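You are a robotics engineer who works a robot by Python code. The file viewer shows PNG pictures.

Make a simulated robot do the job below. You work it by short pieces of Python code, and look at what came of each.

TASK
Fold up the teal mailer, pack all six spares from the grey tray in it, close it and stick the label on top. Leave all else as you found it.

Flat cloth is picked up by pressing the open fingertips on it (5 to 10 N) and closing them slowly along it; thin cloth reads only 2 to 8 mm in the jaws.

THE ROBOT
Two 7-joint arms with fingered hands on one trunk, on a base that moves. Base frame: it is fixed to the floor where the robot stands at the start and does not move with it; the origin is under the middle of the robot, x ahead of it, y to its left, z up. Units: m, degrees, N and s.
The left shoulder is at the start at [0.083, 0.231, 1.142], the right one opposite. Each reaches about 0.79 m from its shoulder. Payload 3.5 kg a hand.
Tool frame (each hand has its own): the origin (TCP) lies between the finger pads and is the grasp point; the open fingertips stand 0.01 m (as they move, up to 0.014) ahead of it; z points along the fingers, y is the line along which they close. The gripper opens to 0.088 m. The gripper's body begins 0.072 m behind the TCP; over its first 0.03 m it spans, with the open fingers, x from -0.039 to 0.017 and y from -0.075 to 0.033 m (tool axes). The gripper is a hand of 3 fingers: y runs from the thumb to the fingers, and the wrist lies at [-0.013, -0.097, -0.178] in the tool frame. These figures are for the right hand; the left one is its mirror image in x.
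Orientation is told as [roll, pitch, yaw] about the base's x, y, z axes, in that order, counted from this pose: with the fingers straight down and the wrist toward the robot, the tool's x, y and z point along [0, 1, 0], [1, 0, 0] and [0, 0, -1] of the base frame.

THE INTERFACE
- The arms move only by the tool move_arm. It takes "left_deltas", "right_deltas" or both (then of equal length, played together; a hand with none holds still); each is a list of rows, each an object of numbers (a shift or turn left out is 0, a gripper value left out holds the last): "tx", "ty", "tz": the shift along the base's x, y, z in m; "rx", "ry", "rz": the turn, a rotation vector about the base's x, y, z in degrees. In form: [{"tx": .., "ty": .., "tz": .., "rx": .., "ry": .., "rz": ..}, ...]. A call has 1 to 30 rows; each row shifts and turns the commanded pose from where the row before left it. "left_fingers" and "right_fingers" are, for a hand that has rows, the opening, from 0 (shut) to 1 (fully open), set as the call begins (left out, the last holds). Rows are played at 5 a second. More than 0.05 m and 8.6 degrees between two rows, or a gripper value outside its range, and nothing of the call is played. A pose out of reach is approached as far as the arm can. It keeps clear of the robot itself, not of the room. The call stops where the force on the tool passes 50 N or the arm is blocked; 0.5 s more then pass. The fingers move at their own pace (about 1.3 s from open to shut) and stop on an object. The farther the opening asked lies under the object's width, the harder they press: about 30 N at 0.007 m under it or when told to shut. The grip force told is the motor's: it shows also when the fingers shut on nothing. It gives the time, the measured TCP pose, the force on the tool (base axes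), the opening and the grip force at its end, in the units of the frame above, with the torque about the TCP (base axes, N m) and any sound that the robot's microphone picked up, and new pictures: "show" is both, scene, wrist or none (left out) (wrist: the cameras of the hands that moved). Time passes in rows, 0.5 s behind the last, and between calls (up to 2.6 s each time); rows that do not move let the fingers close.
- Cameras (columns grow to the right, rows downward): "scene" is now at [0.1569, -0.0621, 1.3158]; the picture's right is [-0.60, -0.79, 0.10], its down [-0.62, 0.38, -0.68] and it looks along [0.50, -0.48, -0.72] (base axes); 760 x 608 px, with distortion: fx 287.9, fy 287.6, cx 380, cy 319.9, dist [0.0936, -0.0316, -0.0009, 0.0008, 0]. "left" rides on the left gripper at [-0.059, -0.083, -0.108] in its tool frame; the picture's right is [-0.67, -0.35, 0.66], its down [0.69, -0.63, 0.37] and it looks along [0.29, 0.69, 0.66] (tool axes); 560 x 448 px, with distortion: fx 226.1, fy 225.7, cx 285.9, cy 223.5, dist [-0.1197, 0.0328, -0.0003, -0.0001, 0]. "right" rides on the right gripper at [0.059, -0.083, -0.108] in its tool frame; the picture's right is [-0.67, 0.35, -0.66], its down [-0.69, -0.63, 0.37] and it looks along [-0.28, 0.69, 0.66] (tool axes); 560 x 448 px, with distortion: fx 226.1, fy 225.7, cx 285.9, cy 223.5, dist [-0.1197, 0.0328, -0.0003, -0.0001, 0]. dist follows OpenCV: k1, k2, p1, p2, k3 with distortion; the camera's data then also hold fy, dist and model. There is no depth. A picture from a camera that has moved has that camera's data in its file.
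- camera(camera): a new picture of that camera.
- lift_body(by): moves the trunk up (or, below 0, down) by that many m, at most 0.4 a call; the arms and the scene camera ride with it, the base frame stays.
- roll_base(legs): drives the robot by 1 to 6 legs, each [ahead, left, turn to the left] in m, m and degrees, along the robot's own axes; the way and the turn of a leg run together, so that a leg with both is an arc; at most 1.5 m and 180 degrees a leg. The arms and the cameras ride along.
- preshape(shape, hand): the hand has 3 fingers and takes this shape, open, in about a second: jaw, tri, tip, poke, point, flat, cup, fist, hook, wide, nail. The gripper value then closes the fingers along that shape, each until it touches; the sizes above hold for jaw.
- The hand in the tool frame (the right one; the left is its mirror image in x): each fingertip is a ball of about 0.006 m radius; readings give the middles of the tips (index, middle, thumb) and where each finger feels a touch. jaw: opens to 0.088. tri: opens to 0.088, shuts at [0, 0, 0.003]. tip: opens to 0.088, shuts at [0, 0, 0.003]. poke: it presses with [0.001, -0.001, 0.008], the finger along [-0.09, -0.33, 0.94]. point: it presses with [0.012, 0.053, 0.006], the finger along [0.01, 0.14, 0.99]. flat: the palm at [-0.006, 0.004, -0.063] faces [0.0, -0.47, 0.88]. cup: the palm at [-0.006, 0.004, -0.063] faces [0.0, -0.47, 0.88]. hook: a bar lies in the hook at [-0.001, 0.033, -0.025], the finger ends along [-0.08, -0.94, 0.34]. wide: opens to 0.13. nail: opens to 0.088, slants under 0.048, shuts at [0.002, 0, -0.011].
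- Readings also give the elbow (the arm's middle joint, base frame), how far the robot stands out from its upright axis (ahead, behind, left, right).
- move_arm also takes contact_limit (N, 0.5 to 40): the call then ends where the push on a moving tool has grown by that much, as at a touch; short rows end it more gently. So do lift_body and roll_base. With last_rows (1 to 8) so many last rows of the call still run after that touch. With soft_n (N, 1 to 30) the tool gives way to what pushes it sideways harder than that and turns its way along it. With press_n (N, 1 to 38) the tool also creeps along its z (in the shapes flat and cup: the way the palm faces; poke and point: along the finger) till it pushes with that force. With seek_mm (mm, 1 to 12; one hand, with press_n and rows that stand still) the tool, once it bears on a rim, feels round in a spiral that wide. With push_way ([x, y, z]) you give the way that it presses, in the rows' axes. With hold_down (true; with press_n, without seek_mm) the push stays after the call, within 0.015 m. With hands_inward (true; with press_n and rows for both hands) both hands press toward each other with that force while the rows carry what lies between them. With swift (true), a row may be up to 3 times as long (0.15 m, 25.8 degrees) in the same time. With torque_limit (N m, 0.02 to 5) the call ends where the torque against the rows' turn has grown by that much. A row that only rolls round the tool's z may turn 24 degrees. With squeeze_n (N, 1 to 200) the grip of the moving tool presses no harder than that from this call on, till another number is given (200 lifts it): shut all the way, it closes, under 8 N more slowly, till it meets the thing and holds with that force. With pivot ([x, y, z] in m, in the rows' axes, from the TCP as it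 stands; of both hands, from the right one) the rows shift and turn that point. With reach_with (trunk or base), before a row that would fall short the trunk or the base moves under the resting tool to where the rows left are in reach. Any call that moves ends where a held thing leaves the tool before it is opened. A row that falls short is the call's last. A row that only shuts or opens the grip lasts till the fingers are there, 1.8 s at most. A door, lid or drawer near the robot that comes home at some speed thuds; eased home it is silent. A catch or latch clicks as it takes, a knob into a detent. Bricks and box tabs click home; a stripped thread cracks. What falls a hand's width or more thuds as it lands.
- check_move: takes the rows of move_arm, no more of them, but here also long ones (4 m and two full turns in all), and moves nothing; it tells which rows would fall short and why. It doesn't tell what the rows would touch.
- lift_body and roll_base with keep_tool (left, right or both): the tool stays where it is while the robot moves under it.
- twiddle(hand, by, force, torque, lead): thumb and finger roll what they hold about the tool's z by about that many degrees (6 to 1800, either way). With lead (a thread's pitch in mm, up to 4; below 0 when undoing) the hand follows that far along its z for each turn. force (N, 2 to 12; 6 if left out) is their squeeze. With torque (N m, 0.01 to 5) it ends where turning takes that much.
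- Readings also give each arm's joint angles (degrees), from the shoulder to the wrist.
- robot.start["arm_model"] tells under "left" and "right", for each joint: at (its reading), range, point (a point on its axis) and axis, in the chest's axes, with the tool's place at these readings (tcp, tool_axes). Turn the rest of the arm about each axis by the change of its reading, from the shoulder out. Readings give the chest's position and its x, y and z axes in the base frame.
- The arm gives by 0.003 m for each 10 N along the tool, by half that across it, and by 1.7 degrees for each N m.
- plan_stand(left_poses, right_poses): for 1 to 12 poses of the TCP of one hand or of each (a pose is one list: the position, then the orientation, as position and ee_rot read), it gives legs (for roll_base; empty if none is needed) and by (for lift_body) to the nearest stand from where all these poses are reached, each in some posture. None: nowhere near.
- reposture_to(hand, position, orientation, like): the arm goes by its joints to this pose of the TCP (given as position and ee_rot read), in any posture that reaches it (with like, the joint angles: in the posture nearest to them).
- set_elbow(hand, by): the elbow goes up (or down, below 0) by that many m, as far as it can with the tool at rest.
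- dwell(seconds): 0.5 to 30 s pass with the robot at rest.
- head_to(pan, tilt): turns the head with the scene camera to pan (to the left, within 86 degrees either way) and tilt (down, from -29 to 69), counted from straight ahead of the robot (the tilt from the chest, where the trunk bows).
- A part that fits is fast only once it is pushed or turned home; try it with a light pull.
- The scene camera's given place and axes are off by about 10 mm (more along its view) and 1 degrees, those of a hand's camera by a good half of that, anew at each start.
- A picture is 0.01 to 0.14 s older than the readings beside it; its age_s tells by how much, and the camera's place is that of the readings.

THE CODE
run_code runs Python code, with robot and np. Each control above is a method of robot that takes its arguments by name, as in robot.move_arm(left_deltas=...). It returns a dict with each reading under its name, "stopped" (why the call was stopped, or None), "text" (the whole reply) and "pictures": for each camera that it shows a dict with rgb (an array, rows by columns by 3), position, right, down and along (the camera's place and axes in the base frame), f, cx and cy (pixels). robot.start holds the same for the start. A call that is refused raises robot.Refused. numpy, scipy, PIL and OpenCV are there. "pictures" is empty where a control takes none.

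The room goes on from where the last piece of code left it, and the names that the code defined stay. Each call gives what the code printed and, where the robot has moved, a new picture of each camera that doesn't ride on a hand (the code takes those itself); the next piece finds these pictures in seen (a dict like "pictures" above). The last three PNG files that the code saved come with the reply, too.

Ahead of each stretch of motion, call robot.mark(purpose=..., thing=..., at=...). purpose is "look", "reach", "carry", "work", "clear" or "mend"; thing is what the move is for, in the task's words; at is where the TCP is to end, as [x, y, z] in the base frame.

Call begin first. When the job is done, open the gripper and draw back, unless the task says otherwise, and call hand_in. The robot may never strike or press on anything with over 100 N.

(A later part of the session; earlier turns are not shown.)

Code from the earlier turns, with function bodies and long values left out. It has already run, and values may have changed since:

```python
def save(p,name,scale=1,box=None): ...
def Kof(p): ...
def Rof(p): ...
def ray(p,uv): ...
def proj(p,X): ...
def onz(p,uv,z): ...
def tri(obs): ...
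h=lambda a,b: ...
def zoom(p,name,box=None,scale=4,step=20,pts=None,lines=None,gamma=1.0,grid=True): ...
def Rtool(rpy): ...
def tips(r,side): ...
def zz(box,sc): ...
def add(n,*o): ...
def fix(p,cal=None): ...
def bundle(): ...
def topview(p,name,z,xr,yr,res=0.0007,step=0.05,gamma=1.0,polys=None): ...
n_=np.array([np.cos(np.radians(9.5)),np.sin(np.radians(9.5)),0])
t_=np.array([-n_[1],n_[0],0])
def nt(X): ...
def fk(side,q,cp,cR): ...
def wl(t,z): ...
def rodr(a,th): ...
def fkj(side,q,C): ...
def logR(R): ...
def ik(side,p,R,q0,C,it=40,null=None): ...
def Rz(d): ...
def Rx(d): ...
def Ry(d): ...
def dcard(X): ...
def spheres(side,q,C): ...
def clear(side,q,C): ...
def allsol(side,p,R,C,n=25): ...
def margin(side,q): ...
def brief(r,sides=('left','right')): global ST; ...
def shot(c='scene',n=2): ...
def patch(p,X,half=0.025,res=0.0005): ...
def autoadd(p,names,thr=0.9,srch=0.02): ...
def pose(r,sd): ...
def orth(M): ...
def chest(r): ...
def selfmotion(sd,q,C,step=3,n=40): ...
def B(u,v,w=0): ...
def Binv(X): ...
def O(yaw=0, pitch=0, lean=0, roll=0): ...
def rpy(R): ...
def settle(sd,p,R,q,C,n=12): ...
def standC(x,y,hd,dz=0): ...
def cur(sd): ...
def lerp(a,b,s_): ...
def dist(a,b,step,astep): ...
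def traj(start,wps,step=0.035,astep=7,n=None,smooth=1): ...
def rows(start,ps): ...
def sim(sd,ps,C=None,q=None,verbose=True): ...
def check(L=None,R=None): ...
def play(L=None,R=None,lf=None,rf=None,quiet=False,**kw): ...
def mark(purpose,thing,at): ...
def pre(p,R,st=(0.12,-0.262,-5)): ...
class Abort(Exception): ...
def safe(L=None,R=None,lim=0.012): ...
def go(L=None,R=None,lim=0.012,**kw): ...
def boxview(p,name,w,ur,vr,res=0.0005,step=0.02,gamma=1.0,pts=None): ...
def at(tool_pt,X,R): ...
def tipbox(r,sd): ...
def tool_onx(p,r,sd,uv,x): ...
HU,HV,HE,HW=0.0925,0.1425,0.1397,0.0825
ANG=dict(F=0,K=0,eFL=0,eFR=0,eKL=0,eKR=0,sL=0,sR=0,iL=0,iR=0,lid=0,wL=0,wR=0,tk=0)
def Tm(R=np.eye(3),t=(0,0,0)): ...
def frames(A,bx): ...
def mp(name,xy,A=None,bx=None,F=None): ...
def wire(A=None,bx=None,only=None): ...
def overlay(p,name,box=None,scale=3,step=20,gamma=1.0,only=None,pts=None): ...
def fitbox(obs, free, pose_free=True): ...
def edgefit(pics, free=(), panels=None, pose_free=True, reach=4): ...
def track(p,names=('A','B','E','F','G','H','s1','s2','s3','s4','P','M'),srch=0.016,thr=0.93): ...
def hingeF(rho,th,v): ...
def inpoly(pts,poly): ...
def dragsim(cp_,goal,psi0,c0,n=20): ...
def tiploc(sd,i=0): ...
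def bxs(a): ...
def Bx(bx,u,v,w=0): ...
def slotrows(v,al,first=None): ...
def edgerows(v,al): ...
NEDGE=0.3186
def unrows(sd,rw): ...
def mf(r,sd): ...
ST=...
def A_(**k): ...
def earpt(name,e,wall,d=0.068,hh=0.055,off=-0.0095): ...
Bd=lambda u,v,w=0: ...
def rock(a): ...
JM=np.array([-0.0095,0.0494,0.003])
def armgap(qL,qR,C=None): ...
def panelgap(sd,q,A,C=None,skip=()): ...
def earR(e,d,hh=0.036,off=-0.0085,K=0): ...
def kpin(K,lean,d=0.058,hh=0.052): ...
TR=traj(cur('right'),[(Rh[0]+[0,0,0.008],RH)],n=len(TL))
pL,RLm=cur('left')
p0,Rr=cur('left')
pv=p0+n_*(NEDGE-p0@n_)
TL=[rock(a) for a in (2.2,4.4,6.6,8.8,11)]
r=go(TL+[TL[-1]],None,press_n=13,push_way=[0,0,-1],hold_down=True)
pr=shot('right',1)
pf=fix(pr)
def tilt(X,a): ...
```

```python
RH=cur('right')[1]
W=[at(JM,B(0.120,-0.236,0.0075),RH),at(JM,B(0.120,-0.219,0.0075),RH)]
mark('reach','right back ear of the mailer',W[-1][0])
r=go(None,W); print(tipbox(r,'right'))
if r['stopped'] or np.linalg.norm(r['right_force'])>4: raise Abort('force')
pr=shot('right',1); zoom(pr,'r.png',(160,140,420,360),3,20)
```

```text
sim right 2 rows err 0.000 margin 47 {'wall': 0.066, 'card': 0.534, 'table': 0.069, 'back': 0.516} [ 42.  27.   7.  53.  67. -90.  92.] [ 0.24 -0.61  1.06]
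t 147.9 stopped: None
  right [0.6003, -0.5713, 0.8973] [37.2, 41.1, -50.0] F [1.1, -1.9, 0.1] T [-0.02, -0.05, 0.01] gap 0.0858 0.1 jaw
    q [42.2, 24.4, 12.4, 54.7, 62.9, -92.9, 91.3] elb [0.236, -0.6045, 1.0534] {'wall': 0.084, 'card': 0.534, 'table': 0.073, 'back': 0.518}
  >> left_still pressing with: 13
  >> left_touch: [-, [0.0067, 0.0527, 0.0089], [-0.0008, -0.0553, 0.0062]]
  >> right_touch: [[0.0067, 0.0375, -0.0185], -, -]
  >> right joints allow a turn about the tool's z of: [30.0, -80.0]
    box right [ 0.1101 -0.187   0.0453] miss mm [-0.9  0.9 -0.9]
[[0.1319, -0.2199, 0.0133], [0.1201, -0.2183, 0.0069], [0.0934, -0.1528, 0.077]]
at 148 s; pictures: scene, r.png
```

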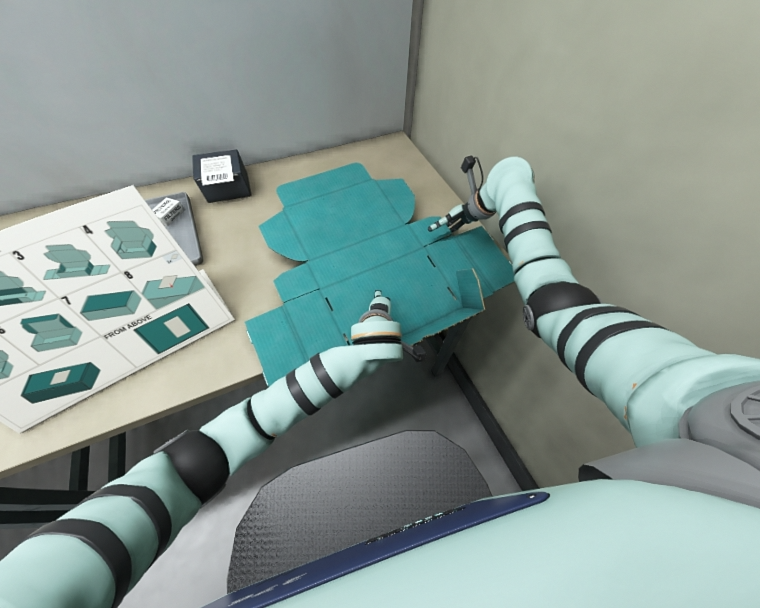

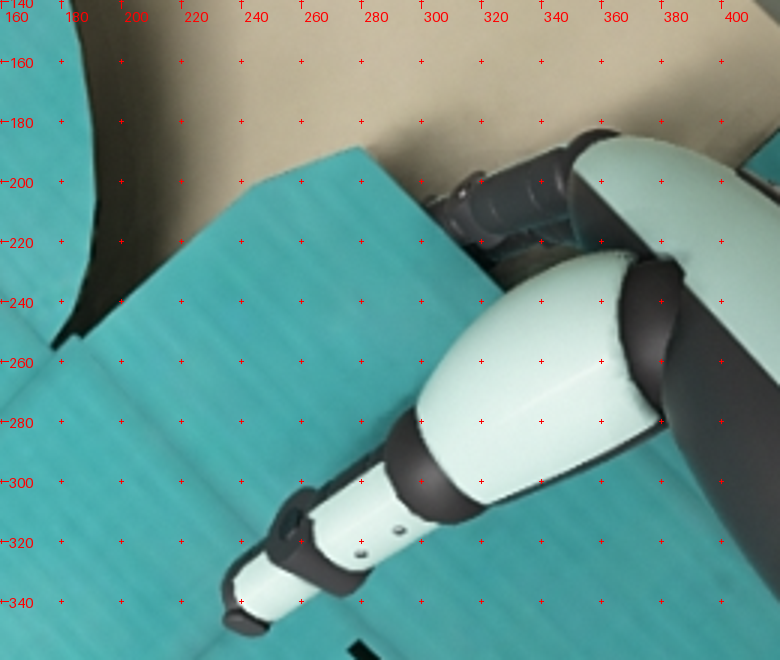

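```python
seq=[rock(a) for a in (11,8.5,6,3.5,1,-1.0)]
rw=rows(seq[0],seq[1:])+[{'tx':0},{'tx':0}]
mark('work','mailer blank (lay it flat and hold it)',p0)
r=robot.move_arm(left_deltas=rw,press_n=16,push_way=[0,0,-1],hold_down=True); brief(r); print(tipbox(r,'left'),tipbox(r,'right'))
pr=shot('right',1); ps=shot('scene',1); overlay(pr,'r.png',(60,100,460,448),2.5,20); overlay(ps,'s.png',(220,150,560,420),3,20)
```

```text
t 150.2 stopped: None
  left [0.3978, -0.3717, 0.8615] [-0.3, -1.4, -16.6] F [-3.7, -0.3, 14.4] T [-0.02, -0.41, 0.12] gap 0.0769 0.1 jaw
    q [36.9, -1.1, -54.0, 86.5, 26.3, -92.8, 76.9] elb [0.1769, -0.0739, 0.9953] {'wall': 0.4, 'card': 0.257, 'table': 0.057, 'back': 0.677}
  right [0.6004, -0.5709, 0.8971] [37.2, 41.3, -49.9] F [-0.3, 0.0, 0.3] T [0.0, 0.03, -0.04] gap 0.0857 0.1 jaw
    q [42.5, 24.3, 12.4, 54.1, 62.9, -92.7, 91.1] elb [0.2414, -0.6046, 1.0543] {'wall': 0.085, 'card': 0.532, 'table': 0.072, 'back': 0.52}
  >> left_mean force: [-3.17, 0.51, 15.79]
  >> left_still pressing with: 16
  >> left_touch: [-, [0.0092, 0.0509, 0.0092], [-0.0011, -0.0504, 0.0066]]
  >> right_mean force: [-0.14, -0.9, -0.64]
  >> right_touch: [[0.0071, 0.0383, -0.011], -, -]
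  >> left joints allow a turn about the tool's z of: [120.0, -10.0]
[[-0.0006, 0.0242, 0.0088], [0.0069, 0.0384, 0.0076], [-0.084, 0.0729, 0.0078]] [[0.1323, -0.2183, 0.0138], [0.1203, -0.2178, 0.0066], [0.0936, -0.1526, 0.0769]]
at 151 s; pictures: scene, r.png, s.png
```

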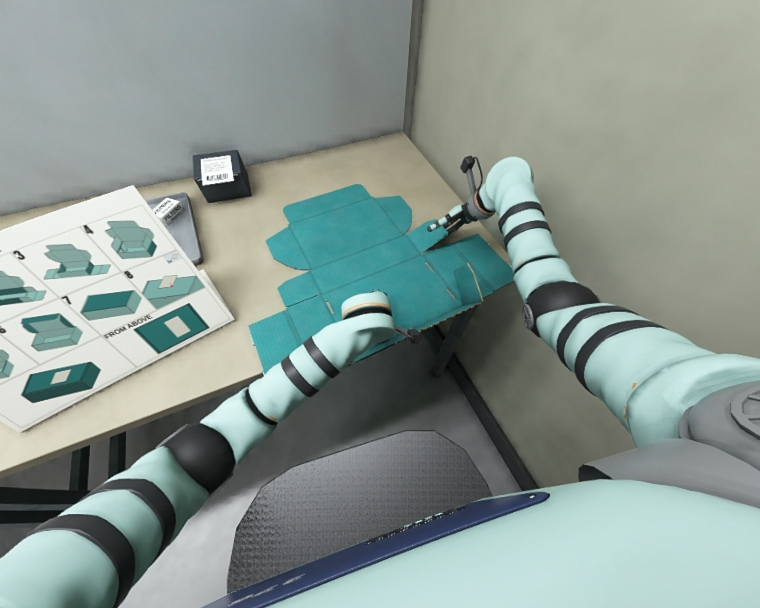

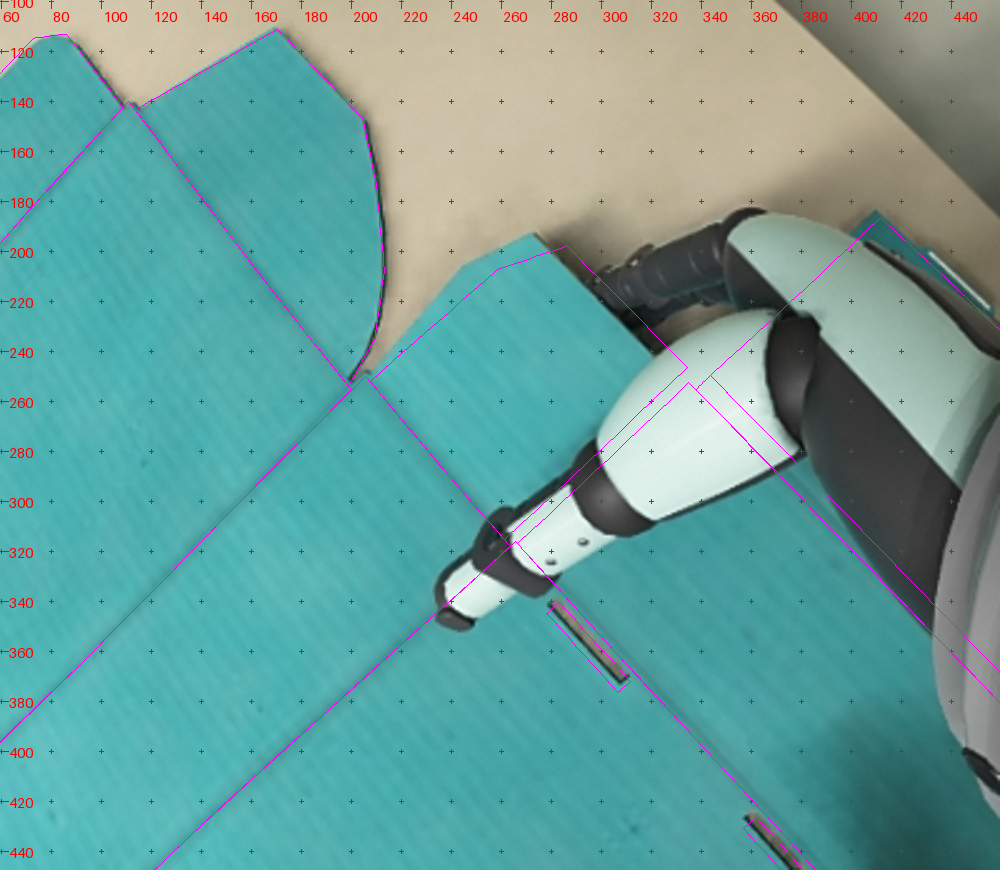

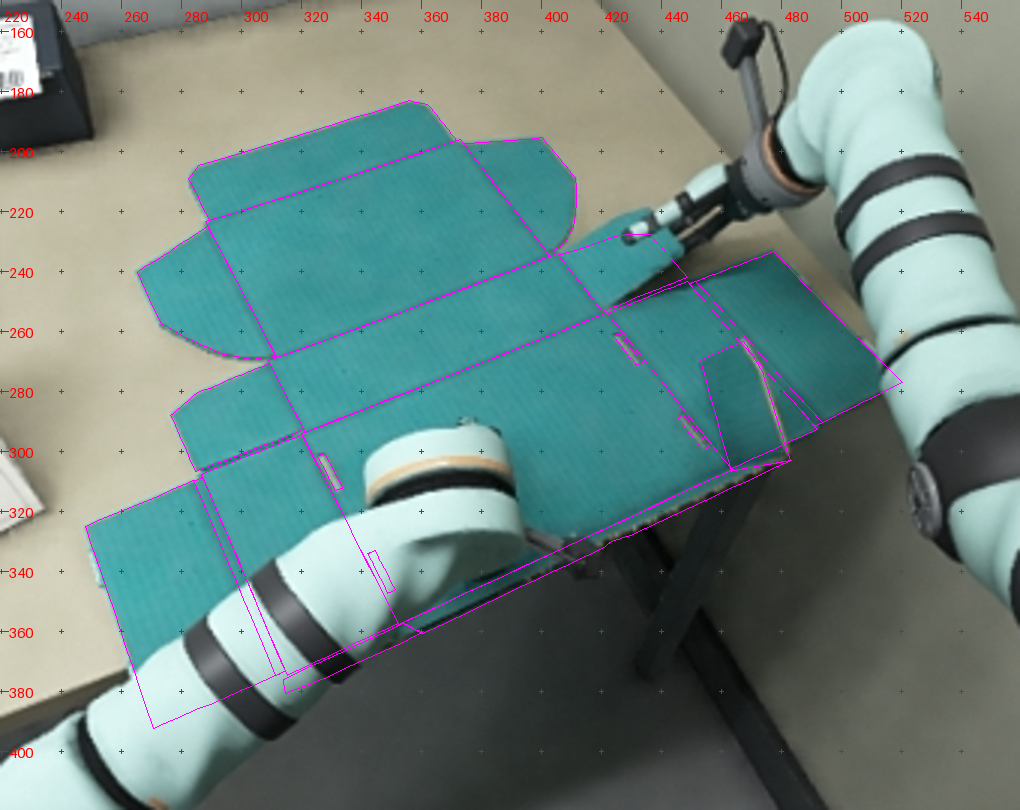

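```python
W=[at(JM,earR(e,d,0.031),O(-90,p,l)) for e,d,p,l in ((20,0.073,-48,27),(35,0.07,-48,26),(50,0.068,-46,24),(70,0.067,-43,22),(90,0.067,-40,20),(110,0.067,-37,18),(130,0.067,-34,16),(145,0.067,-32,15),(156,0.067,-30,15))]
T=traj(cur('right'),W,step=0.022,smooth=0)
q=sim('right',T); print(armgap(ST['left_joint angles'],q))
mark('work','right back ear of the mailer (fold it in)',T[-1][0])
r=go(None,T+[T[-1]]); print(tipbox(r,'right'))
pr=shot('right',1); ps=shot('scene',1); ANG['eKR']=156; overlay(pr,'r.png',(60,100,460,448),2.5,20)
```

```text
sim right 9 rows, err 0.000 margin 30 {'wall': 0.094, 'card': 0.353, 'table': 0.085, 'back': 0.483} [  51.   25.  -29.   67.   66. -107.  142.] [ 0.27 -0.57  1.08]
(0.102, (np.int64(12), np.int64(5)))
sim right 10 rows err 0.000 margin 30 {'wall': 0.094, 'card': 0.353, 'table': 0.085, 'back': 0.483} [  51.   25.  -29.   67.   66. -107.  142.] [ 0.27 -0.57  1.08]
t 154.1 stopped: None
  right [0.5835, -0.427, 0.9197] [17.4, 28.8, -67.9] F [0.0, 0.6, 0.7] T [-0.04, -0.01, -0.01] gap 0.0844 0.0 jaw
    q [46.7, 12.4, -7.9, 68.7, 49.6, -115.1, 132.9] elb [0.251, -0.5291, 1.046] {'wall': 0.238, 'card': 0.355, 'table': 0.111, 'back': 0.483}
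  >> left_still pressing with: 16
  >> left_touch: [-, [0.0097, 0.0535, 0.0092], [-0.0006, -0.0498, 0.0055]]
  >> right_touch: [-, [-0.0134, 0.0518, 0.0097], -]
  >> right joints allow a turn about the tool's z of: [40.0, -150.0]
    box right [ 0.127  -0.0427  0.0677] miss mm [ 1.9 -1.6  3.9]
[[0.1388, -0.0827, 0.0435], [0.126, -0.0843, 0.039], [0.1203, 0.0007, 0.0905]]
at 154 s; pictures: scene, r.png
```

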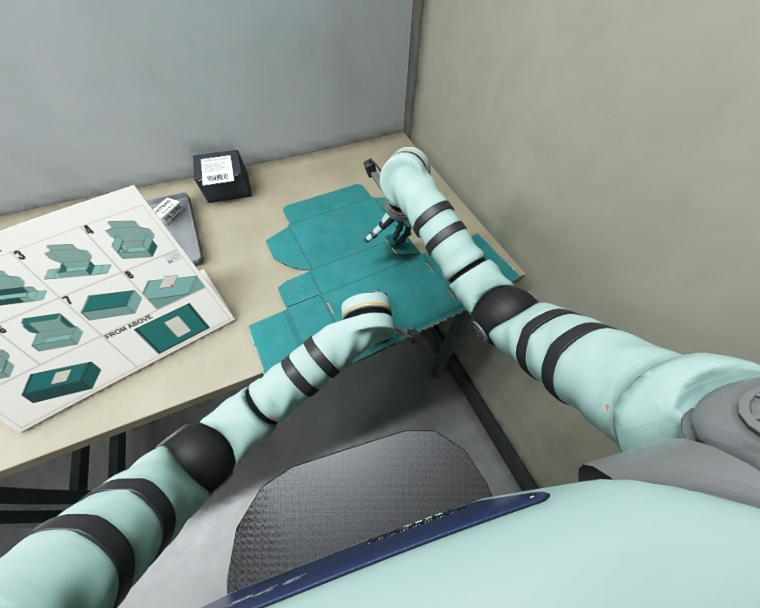

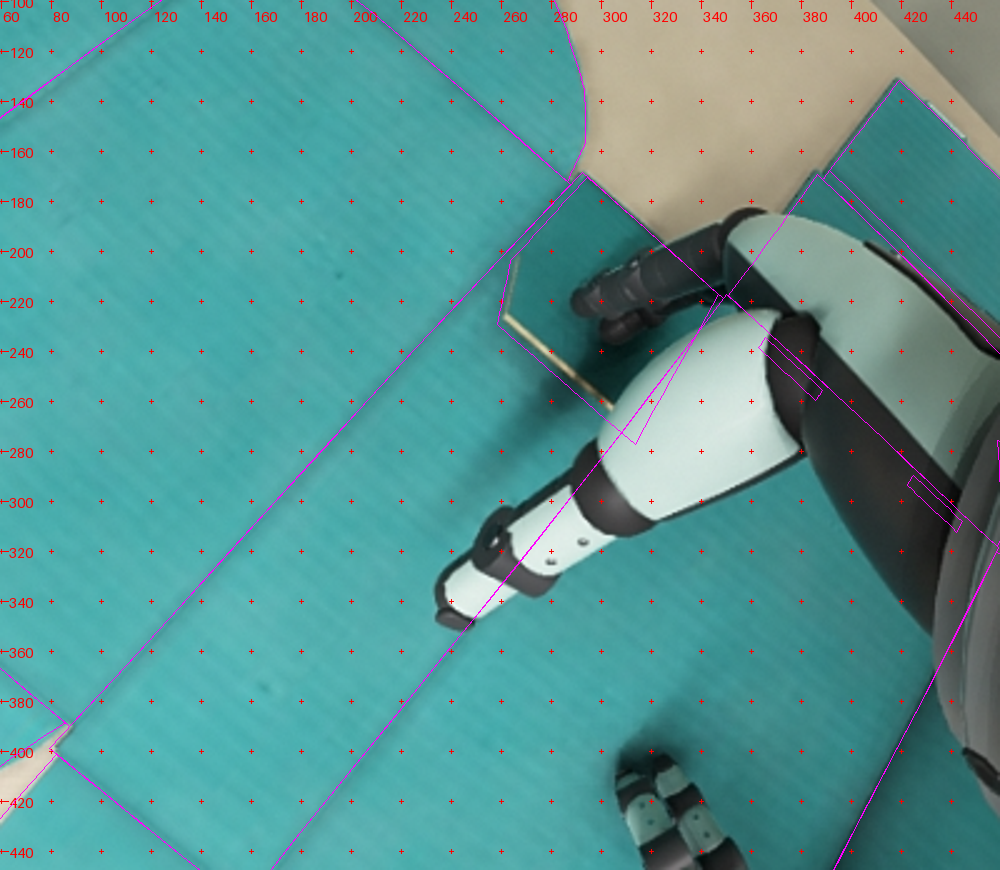

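```python
fitbox([(pr,'eKR',(0.0885,0.064),(261.5,225.5)),(pr,'eKR',(0.064,0.076),(266.5,202))],['eKR'],pose_free=False)
Rn=cur('right')[1]; tgt=at(JM,earR(166,0.067,0.033),Rn)
mark('work','right back ear of the mailer (fold it in)',tgt[0])
r=go(None,traj(cur('right'),[tgt],n=2),contact_limit=4); print(tipbox(r,'right'))
pr=shot('right',1); ANG['eKR']=166; overlay(pr,'r.png',(200,130,400,320),4,20)
```

```text
{'eKR': 151.9} {'c': array([ 0.45  , -0.4147,  0.852 ]), 'psi': np.float64(13.321871184901719)} res [0.3 1.2]
sim right 2 rows err 0.000 margin 36 {'wall': 0.235, 'card': 0.346, 'table': 0.095, 'back': 0.482} [  47.   13.  -12.   67.   50. -111.  133.] [ 0.25 -0.53  1.05]
t 155.8 stopped: None
  right [0.5823, -0.4212, 0.9041] [17.4, 28.8, -67.9] F [-0.4, -0.4, 0.2] T [-0.02, 0.06, -0.03] gap 0.0848 0.1 jaw
    q [46.0, 11.8, -9.3, 67.2, 47.8, -111.7, 132.2] elb [0.2488, -0.5258, 1.0444] {'wall': 0.241, 'card': 0.345, 'table': 0.095, 'back': 0.484}
  >> left_still pressing with: 16
  >> left_touch: [-, [0.0082, 0.0533, 0.0097], [0.0, -0.0515, 0.006]]
  >> right_touch: [-, [-0.0134, 0.0529, 0.0101], -]
  >> right joints allow a turn about the tool's z of: [40.0, -90.0]
    box right [ 0.1272 -0.0368  0.0521] miss mm [ 0.1 -1.3 -1.2]
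[[0.139, -0.0768, 0.0279], [0.1263, -0.0778, 0.0225], [0.1205, 0.0066, 0.0749]]
at 156 s; pictures: scene, r.png
```

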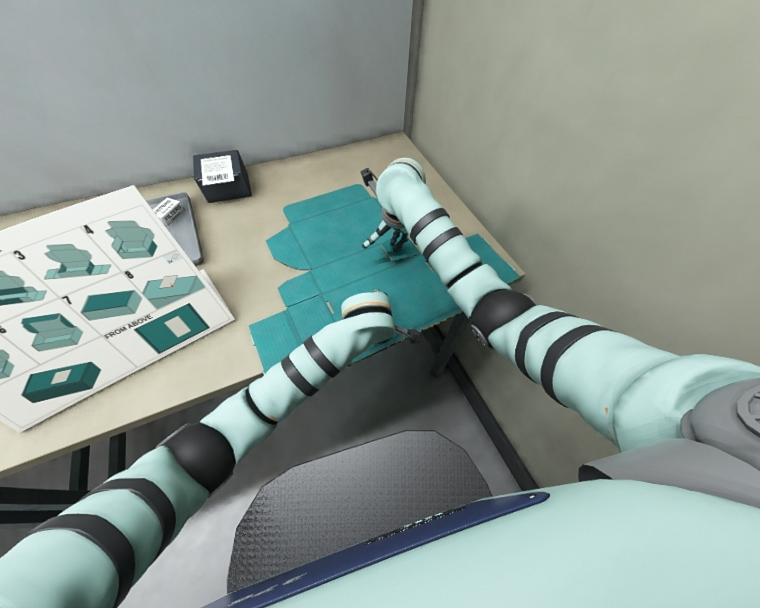

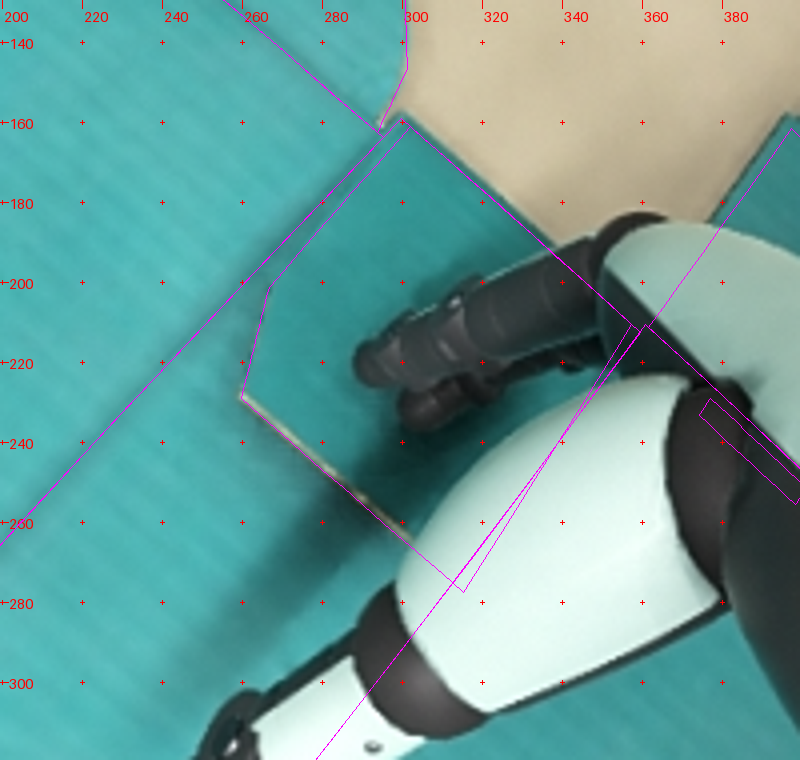

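```python
def kpin(K,lean,d=0.062,hh=0.055): return (mp('eKR',np.array([[d,hh,-0.0012]]),A=A_(eKR=90,K=K))[0],O(-90,0,lean))
W=[at(JM,earR(e,d,hh),O(-90,p,l)) for e,d,hh,p,l in ((150,0.067,0.034,-29,14),(130,0.067,0.037,-26,12),(110,0.067,0.041,-20,9),(90,0.067,0.044,-13,6))]+[kpin(0,4)]
TR=traj(cur('right'),W,step=0.03,smooth=0); qR=sim('right',TR)
for yaw,fv in ((-62,0.02),(-62,0.035),(-75,0.02)):
    RL=O(yaw,1.5); LM=np.array([0.0092,0.0495,0.0029]); Lh=at(LM,B(0.066,fv,0.011),RL)
    TL=traj(cur('left'),[(cur('left')[0]+[0,0,0.012],cur('left')[1]),(Lh[0]+[0,0,0.004],RL)]); qL=sim('left',TL)
    q=qR
    for K in range(10,91,10):
        q=sim('right',[kpin(K,4+26*K/90)],q=q,verbose=K in(90,))
        if K in (50,90): print('  ',K,armgap(qL,q),panelgap('right',q,A_(K=K,eKR=90)),panelgap('left',qL,A_(K=K,eKR=90)))
for l in (40,46,52):
    q=sim('right',[kpin(90,l)],q=q); print(panelgap('right',q,A_(K=90,eKR=90,F=90)))
```

```text
sim right 6 rows, err 0.000 margin 30 {'wall': 0.226, 'card': 0.357, 'table': 0.105, 'back': 0.427} [  64.   12.  -16.   32.   24. -106.  129.] [ 0.3  -0.49  1.12]
sim left 5 rows, err 0.000 margin 26 {'wall': 0.41, 'card': 0.195, 'table': 0.059, 'back': 0.597} [ 57.  13. -63.  73.  58. -58.  33.] [ 0.26 -0.02  1.08]
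   50 (0.094, (np.int64(10), np.int64(8))) {'eKR': (0.024, 14)} {}
sim right 1 rows, err 0.000 margin 28 {'wall': 0.215, 'card': 0.401, 'table': 0.09, 'back': 0.602} [  19.    5.   -2.  100.    3. -103.  123.] [ 0.13 -0.52  0.96]
   90 (0.089, (np.int64(13), np.int64(12))) {'eFR': (0.02, 13), 'eKR': (0.029, 14)} {'lid': (0.029, 11)}
sim left 5 rows, err 0.000 margin 26 {'wall': 0.412, 'card': 0.19, 'table': 0.059, 'back': 0.598} [ 56.  16. -62.  76.  58. -59.  34.] [ 0.26 -0.01  1.07]
   50 (0.108, (np.int64(10), np.int64(8))) {'eKR': (0.024, 14)} {}
sim right 1 rows, err 0.000 margin 28 {'wall': 0.215, 'card': 0.401, 'table': 0.09, 'back': 0.602} [  19.    5.   -2.  100.    3. -103.  123.] [ 0.13 -0.52  0.96]
   90 (0.101, (np.int64(13), np.int64(12))) {'eFR': (0.02, 13), 'eKR': (0.029, 14)} {'lid': (0.029, 11), 'wL': (0.029, 11)}
sim left 7 rows, err 0.000 margin 26 {'wall': 0.41, 'card': 0.177, 'table': 0.059, 'back': 0.576} [ 59.  14. -62.  67.  75. -54.   8.] [ 0.27 -0.02  1.09]
   50 (0.106, (np.int64(13), np.int64(10))) {'eKR': (0.024, 14)} {}
sim right 1 rows, err 0.000 margin 28 {'wall': 0.215, 'card': 0.401, 'table': 0.09, 'back': 0.602} [  19.    5.   -2.  100.    3. -103.  123.] [ 0.13 -0.52  0.96]
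   90 (0.095, (np.int64(13), np.int64(12))) {'eFR': (0.02, 13), 'eKR': (0.029, 14)} {'K': (0.023, 13), 'lid': (0.005, 10), 'wL': (0.005, 10)}
sim right 1 rows, err 0.000 margin 30 {'wall': 0.215, 'card': 0.408, 'table': 0.084, 'back': 0.624} [ 14.   7.  -5. 103.  -2. -91. 128.] [ 0.1  -0.54  0.95]
{'F': (0.023, 11), 'eFR': (0.014, 13), 'eKR': (0.028, 14)}
sim right 1 rows, err 0.000 margin 31 {'wall': 0.214, 'card': 0.411, 'table': 0.08, 'back': 0.637} [ 11.   8.  -6. 104.  -7. -83. 130.] [ 0.09 -0.54  0.95]
{'F': (0.01, 11), 'eFR': (0.007, 13), 'eKR': (0.027, 14)}
sim right 1 rows, err 0.000 margin 31 {'wall': 0.214, 'card': 0.414, 'table': 0.075, 'back': 0.644} [  9.   8.  -7. 104. -12. -75. 133.] [ 0.07 -0.55  0.94]
{'F': (-0.002, 11), 'eFR': (0.001, 13), 'eKR': (0.025, 14)}
at 156 s; pictures: none, as the robot has not moved
```

```python
RL=O(-56,1.5); Lh=at(LM,B(0.062,-0.005,0.011),RL)
TR=traj(cur('right'),W,step=0.03,smooth=0)
TL=traj(cur('left'),[(cur('left')[0]+[0,0,0.016],cur('left')[1]),(Lh[0]+[0,0,0.008],RL)],n=len(TR),smooth=0)
TL=[(cur('left')[0]+[0,0,0.014],cur('left')[1])]+traj((cur('left')[0]+[0,0,0.014],cur('left')[1]),[(Lh[0]+[0,0,0.008],RL)],n=6)
TR=traj(cur('right'),W,step=0.03,smooth=0,n=7)
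mark('reach','right back ear of the mailer (to raise the back wall)',TR[-1][0])
r=go(TL,TR,lf=1.0); print(tipbox(r,'left'),tipbox(r,'right'))
pr=shot('right',1); pl=shot('left',1); ANG['eKR']=90; overlay(pr,'r.png',(100,100,460,448),2.5,20); overlay(pl,'l.png',(60,0,460,300),2.5,20)
```

```text
sim left 7 rows err 0.000 margin 23 {'wall': 0.391, 'card': 0.216, 'table': 0.063, 'back': 0.603} [ 59.   8. -63.  69.  52. -61.  44.] [ 0.26 -0.05  1.08]
sim right 7 rows err 0.000 margin 30 {'wall': 0.226, 'card': 0.356, 'table': 0.105, 'back': 0.427} [  64.   12.  -15.   32.   23. -106.  128.] [ 0.3  -0.49  1.12]
t 158.3 stopped: None
  left [0.4685, -0.3782, 0.8676] [-0.2, -0.8, -42.4] F [-0.5, 0.0, -0.4] T [-0.02, 0.02, 0.01] gap 0.0813 0.0 jaw
    q [51.9, 3.8, -53.0, 69.7, 47.5, -67.5, 38.7] elb [0.2372, -0.0638, 1.05] {'wall': 0.391, 'card': 0.22, 'table': 0.06, 'back': 0.605}
  right [0.6297, -0.5157, 0.9115] [4.1, 0.0, -76.8] F [0.0, -0.5, -0.5] T [0.02, 0.03, -0.01] gap 0.0845 0.1 jaw
    q [64.1, 13.4, -22.2, 33.9, 31.0, -107.6, 132.0] elb [0.3049, -0.5013, 1.1237] {'wall': 0.229, 'card': 0.358, 'table': 0.106, 'back': 0.427}
  >> left joints allow a turn about the tool's z of: [60.0, -50.0]
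  >> right joints allow a turn about the tool's z of: [0.0, -140.0]
    box left [0.0264 0.0313 0.0156] miss mm [-0.4  0.3 -5. ]
    box right [ 0.1516 -0.1397  0.0595] miss mm [ 3.7  2.1 -2.5]
[[0.0498, -0.013, 0.0144], [0.0614, -0.0045, 0.0138], [-0.0022, 0.0725, 0.0145]] [[0.1566, -0.1876, 0.057], [0.1425, -0.1895, 0.0567], [0.1513, -0.0902, 0.0584]]
at 159 s; pictures: scene, r.png, l.png
```

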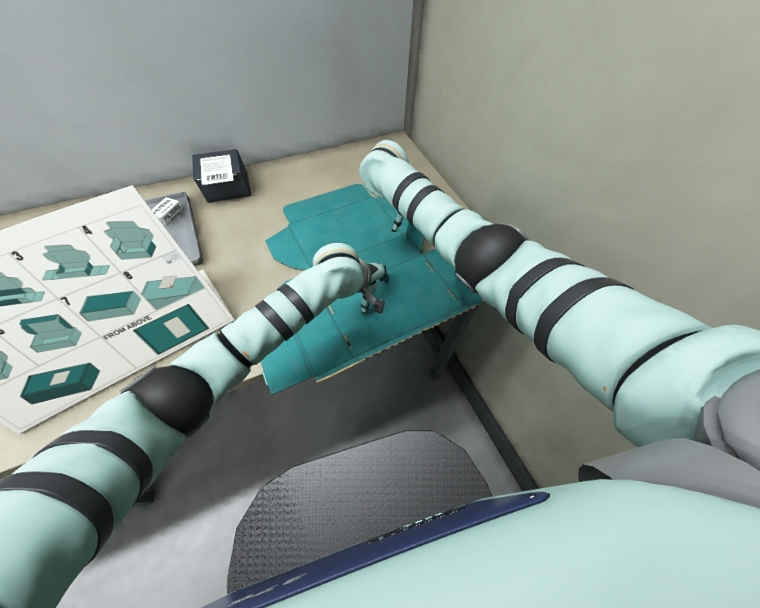

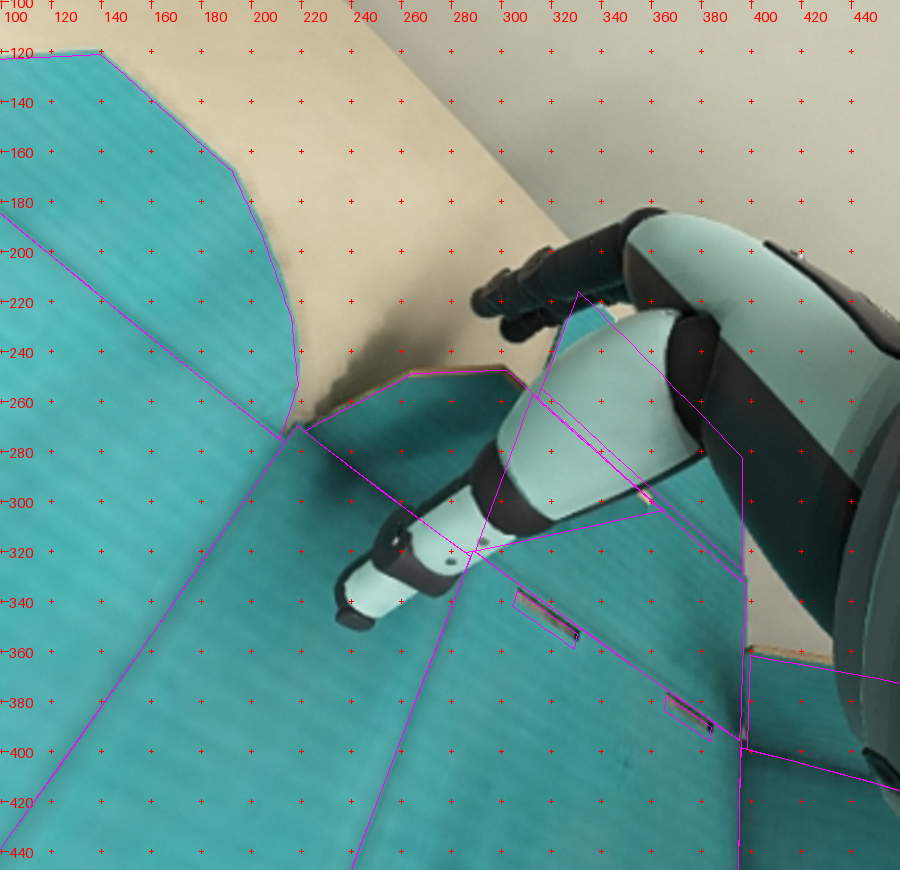

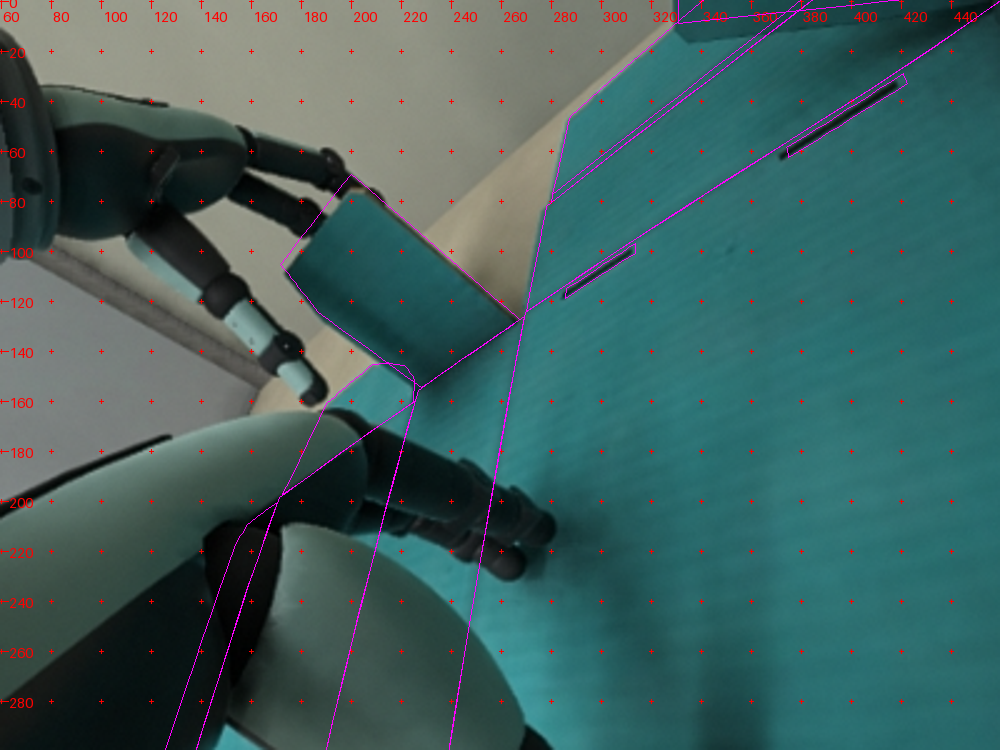

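```python
mark('work','mailer base (hold it down)',cur('left')[0]+[0,0,-0.008])
r=robot.move_arm(left_deltas=[{'tz':-0.005},{'tz':-0.004},{'tx':0},{'tx':0},{'tx':0}],press_n=22,push_way=[0,0,-1],hold_down=True); brief(r,['left']); print(tipbox(r,'left'))
mark('reach','right back ear of the mailer (pinch it)',cur('right')[0])
r=robot.move_arm(right_deltas=[{'tx':0}],right_fingers=0,squeeze_n=22); brief(r,['right']); print(tipbox(r,'right'))
pr=shot('right',1); pl=shot('left',1); overlay(pr,'r.png',(160,140,420,400),3,20); overlay(pl,'l.png',(60,0,360,220),3,20)
```

```text
t 160.3 stopped: None
  left [0.4684, -0.3801, 0.8606] [0.0, -2.2, -42.1] F [-1.7, 3.2, 22.9] T [-0.2, -0.5, 0.13] gap 0.0814 0.1 jaw
    q [51.3, 3.4, -53.4, 68.3, 45.4, -64.5, 38.0] elb [0.2342, -0.0674, 1.0499] {'wall': 0.393, 'card': 0.22, 'table': 0.053, 'back': 0.606}
  >> left_mean force: [-0.26, 2.25, 24.11]
  >> left_still pressing with: 22
  >> left_touch: [-, [0.0079, 0.0521, 0.01], [-0.0019, -0.0541, 0.0064]]
  >> right_mean force: [0.13, -0.02, -0.13]
  >> left joints allow a turn about the tool's z of: [60.0, -40.0]
[[0.0495, -0.0147, 0.0086], [0.0603, -0.0064, 0.0075], [-0.0029, 0.0705, 0.0063]]
t 164.9 stopped: None
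  right [0.6277, -0.5139, 0.9125] [4.1, -0.1, -76.7] F [1.0, 0.3, -0.4] T [-0.07, 0.04, 0.13] gap 0.0235 21.8 jaw
    q [64.6, 13.2, -22.5, 32.5, 30.9, -106.5, 131.5] elb [0.3066, -0.4989, 1.1282] {'wall': 0.232, 'card': 0.355, 'table': 0.106, 'back': 0.428}
  >> left_mean force: [-2.68, 4.53, 22.47]
  >> left_still pressing with: 22
  >> left_touch: [-, [0.0081, 0.0523, 0.0098], [-0.0037, -0.0554, 0.0058]]
  >> right_mean force: [0.05, -0.12, 0.03]
  >> right_touch: [-, [-0.0097, 0.0002, 0.0044], [0.0002, -0.0041, 0.0007]]
  >> right joints allow a turn about the tool's z of: [0.0, -140.0]
[[0.1555, -0.1717, 0.0547], [0.1403, -0.1413, 0.055], [0.1496, -0.1301, 0.0596]]
at 165 s; pictures: scene, r.png, l.png
```

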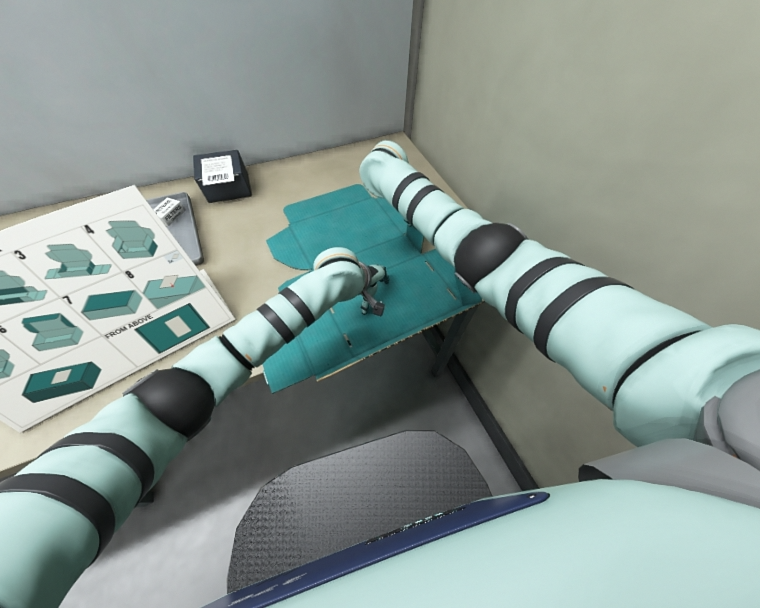

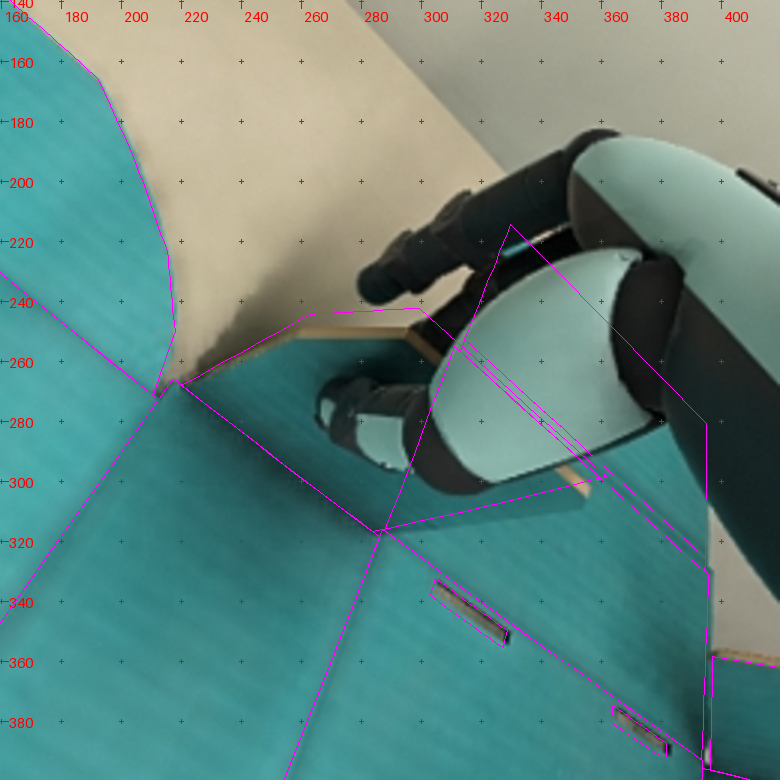

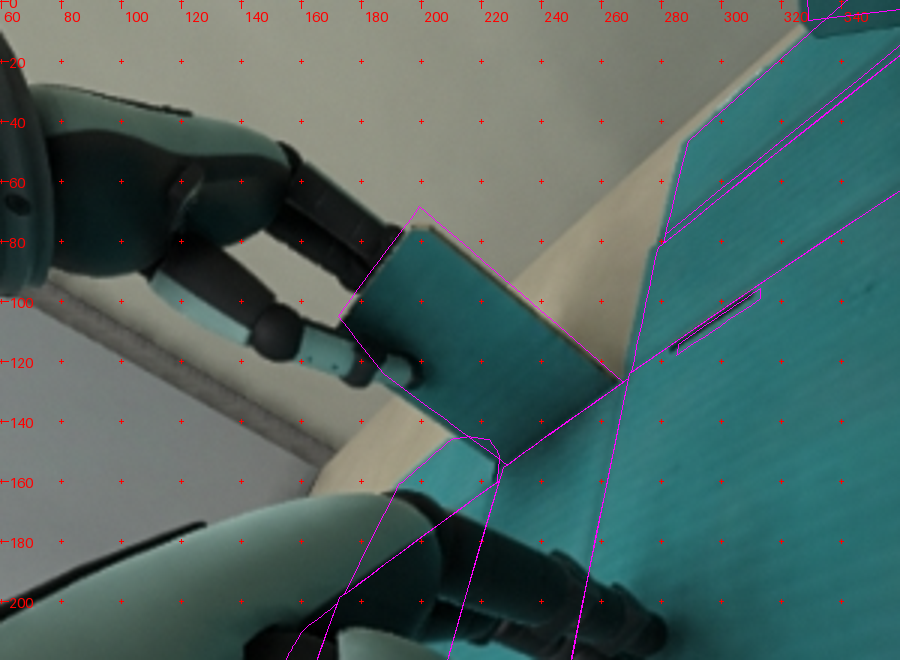

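```python
r=robot.camera(camera='right'); print([k for k in r.keys()]); print(r['text'][:1500])
print(ST['right_fingertips'])
```

```text
['stopped', 'text', 'taken', 'pictures']
taken
[[0.0051, 0.0342, 0.0062], [-0.0101, 0.0039, 0.0048], [-0.0005, -0.0073, 0.0009]]
at 167 s; pictures: none, as the robot has not moved
```

```python
PT=np.array([-0.005,-0.002,0.003]); pR,RR=cur('right'); X0=Binv(pR+RR@PT); print(X0)
def karc(K,lean,X0=X0):
    a=np.radians(K); du=X0[0]-HU; dw=X0[2]+0.0012
    return at(PT,B(HU+du*np.cos(a)-dw*np.sin(a),X0[1],-0.0012+du*np.sin(a)+dw*np.cos(a)),O(-90,0,lean))
T=[karc(K,4+26*K/90) for K in (7,15,23,30,30,30)]
mark('work','back wall of the mailer (fold it up)',karc(90,30)[0])
r=go(None,T); print(tipbox(r,'right'),r['right_fingertips'],mf(r,'right'),mf(r,'left'))
pl=shot('left',1); ps=shot('scene',1); ANG['K']=30; overlay(pl,'l.png',(60,0,460,300),2.5,20);  overlay(ps,'s.png',(220,100,560,420),3,20)
```

```text
[ 0.1453 -0.1354  0.0571]
sim right 6 rows err 0.000 margin 29 {'wall': 0.226, 'card': 0.361, 'table': 0.109, 'back': 0.437} [  46.    6.   -0.   67.   11. -116.  125.] [ 0.25 -0.5   1.04]
t 169.2 stopped: None
  right [0.5937, -0.5245, 0.9315] [12.8, -0.2, -76.9] F [5.6, -0.2, -1.1] T [-0.07, -0.15, 0.19] gap 0.0002 21.6 jaw
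    q [47.7, 17.9, -18.5, 68.2, 33.9, -122.6, 141.1] elb [0.2588, -0.5508, 1.057] {'wall': 0.216, 'card': 0.376, 'table': 0.124, 'back': 0.482}
  >> left_mean force: [-5.22, 0.59, 22.01]
  >> left_still pressing with: 22
  >> left_touch: [-, [0.0093, 0.052, 0.0096], [-0.0021, -0.0548, 0.0058]]
  >> right_mean force: [6.36, 0.18, -1.9]
  >> right_touch: [-, [-0.0103, 0.0043, 0.0067], [0.0001, 0.0019, 0.0029]]
  >> right joints allow a turn about the tool's z of: [40.0, -110.0]
    box right [ 0.1145 -0.1399  0.0795] miss mm [ 1.8 -2.1 -0.2]
[[0.1196, -0.1556, 0.0792], [0.1063, -0.1473, 0.0705], [0.1149, -0.1381, 0.0768]] [[0.0049, 0.0157, 0.0015], [-0.01, 0.0074, 0.007], [-0.0002, -0.0018, 0.0027]] [ 6.23 -1.29 -1.9 ] [-4.94  1.78 22.01]
at 170 s; pictures: scene, l.png, s.png
```

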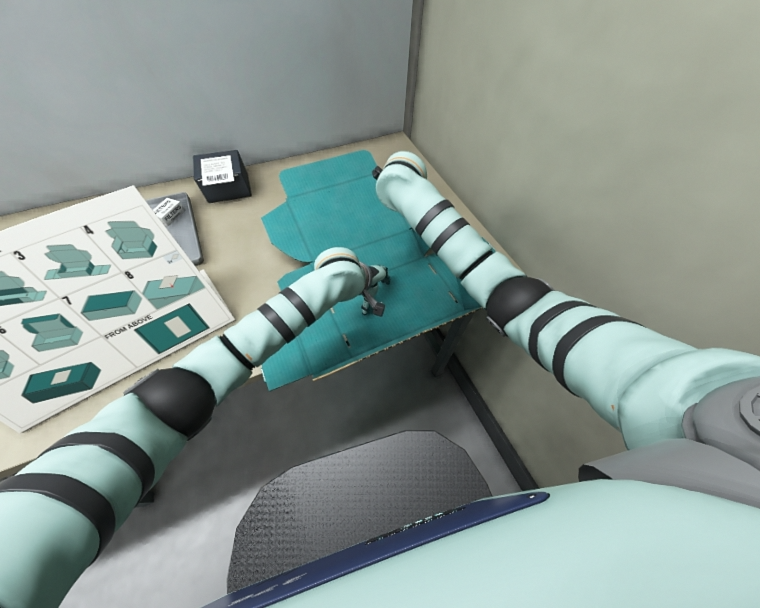

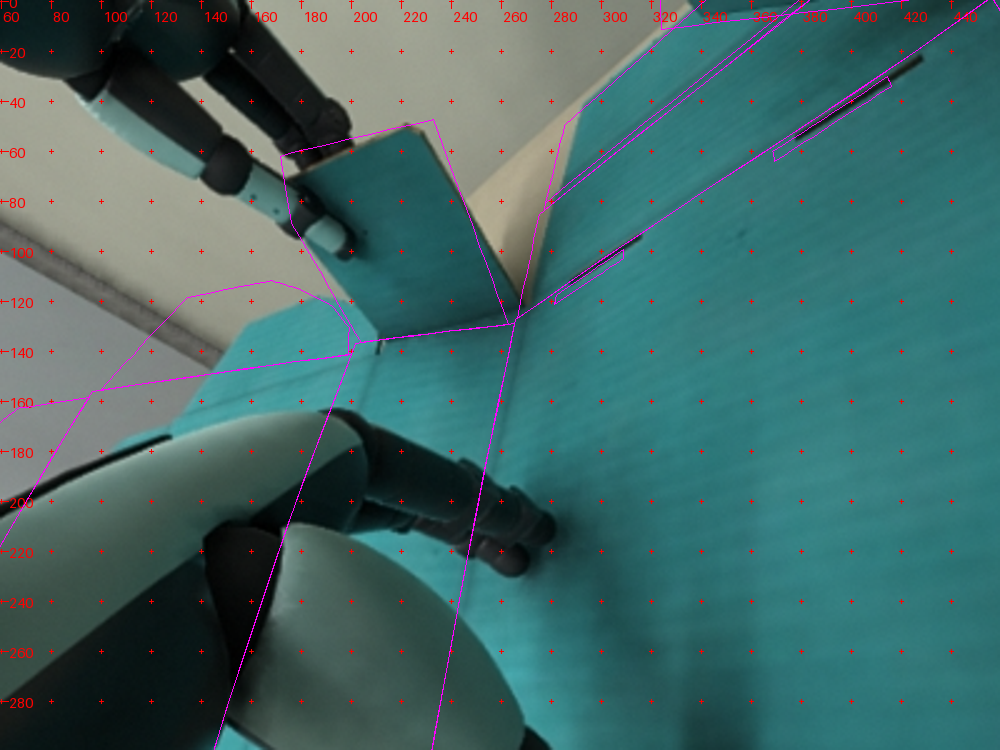

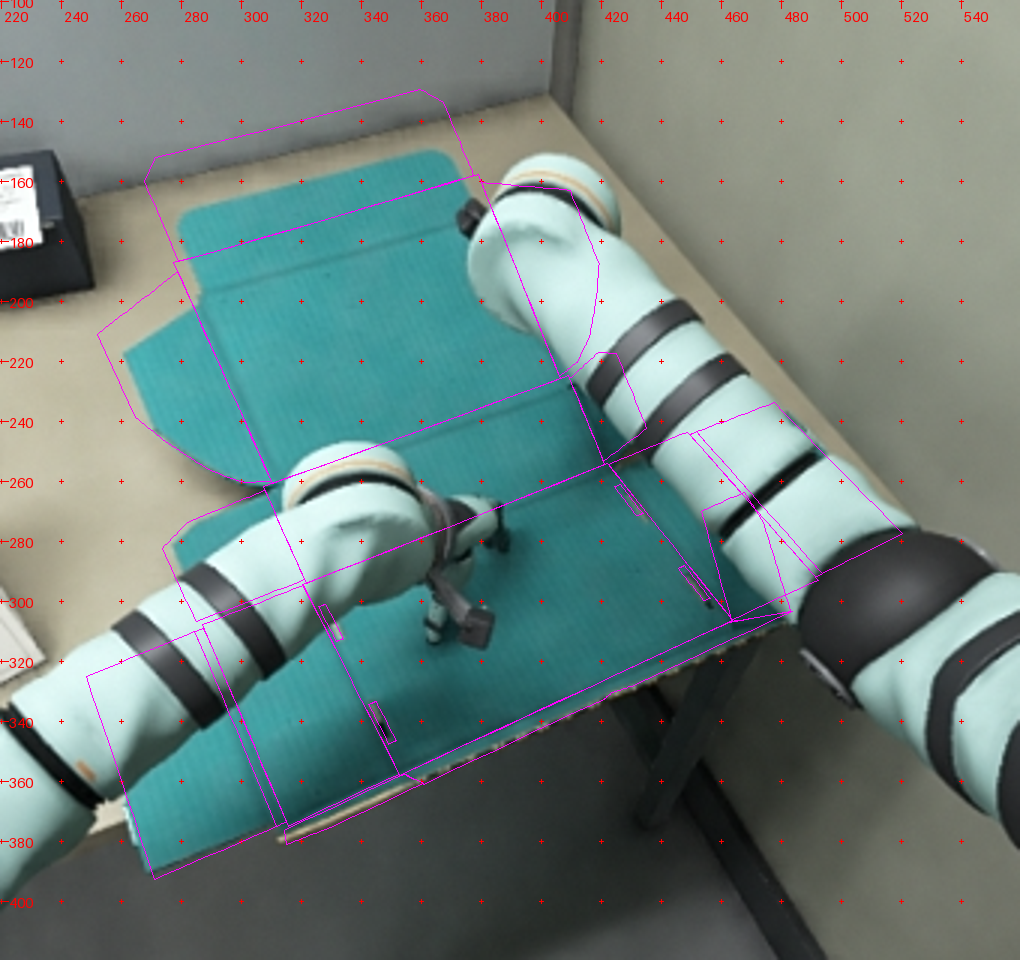

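```python
pr=shot('right',1); zoom(pr,'r.png',(120,140,460,448),3,20,gamma=0.7); zoom(pl,'l.png',(140,0,460,170),3.5,20,gamma=0.7)
```

```text
at 172 s; pictures: r.png, l.png
```

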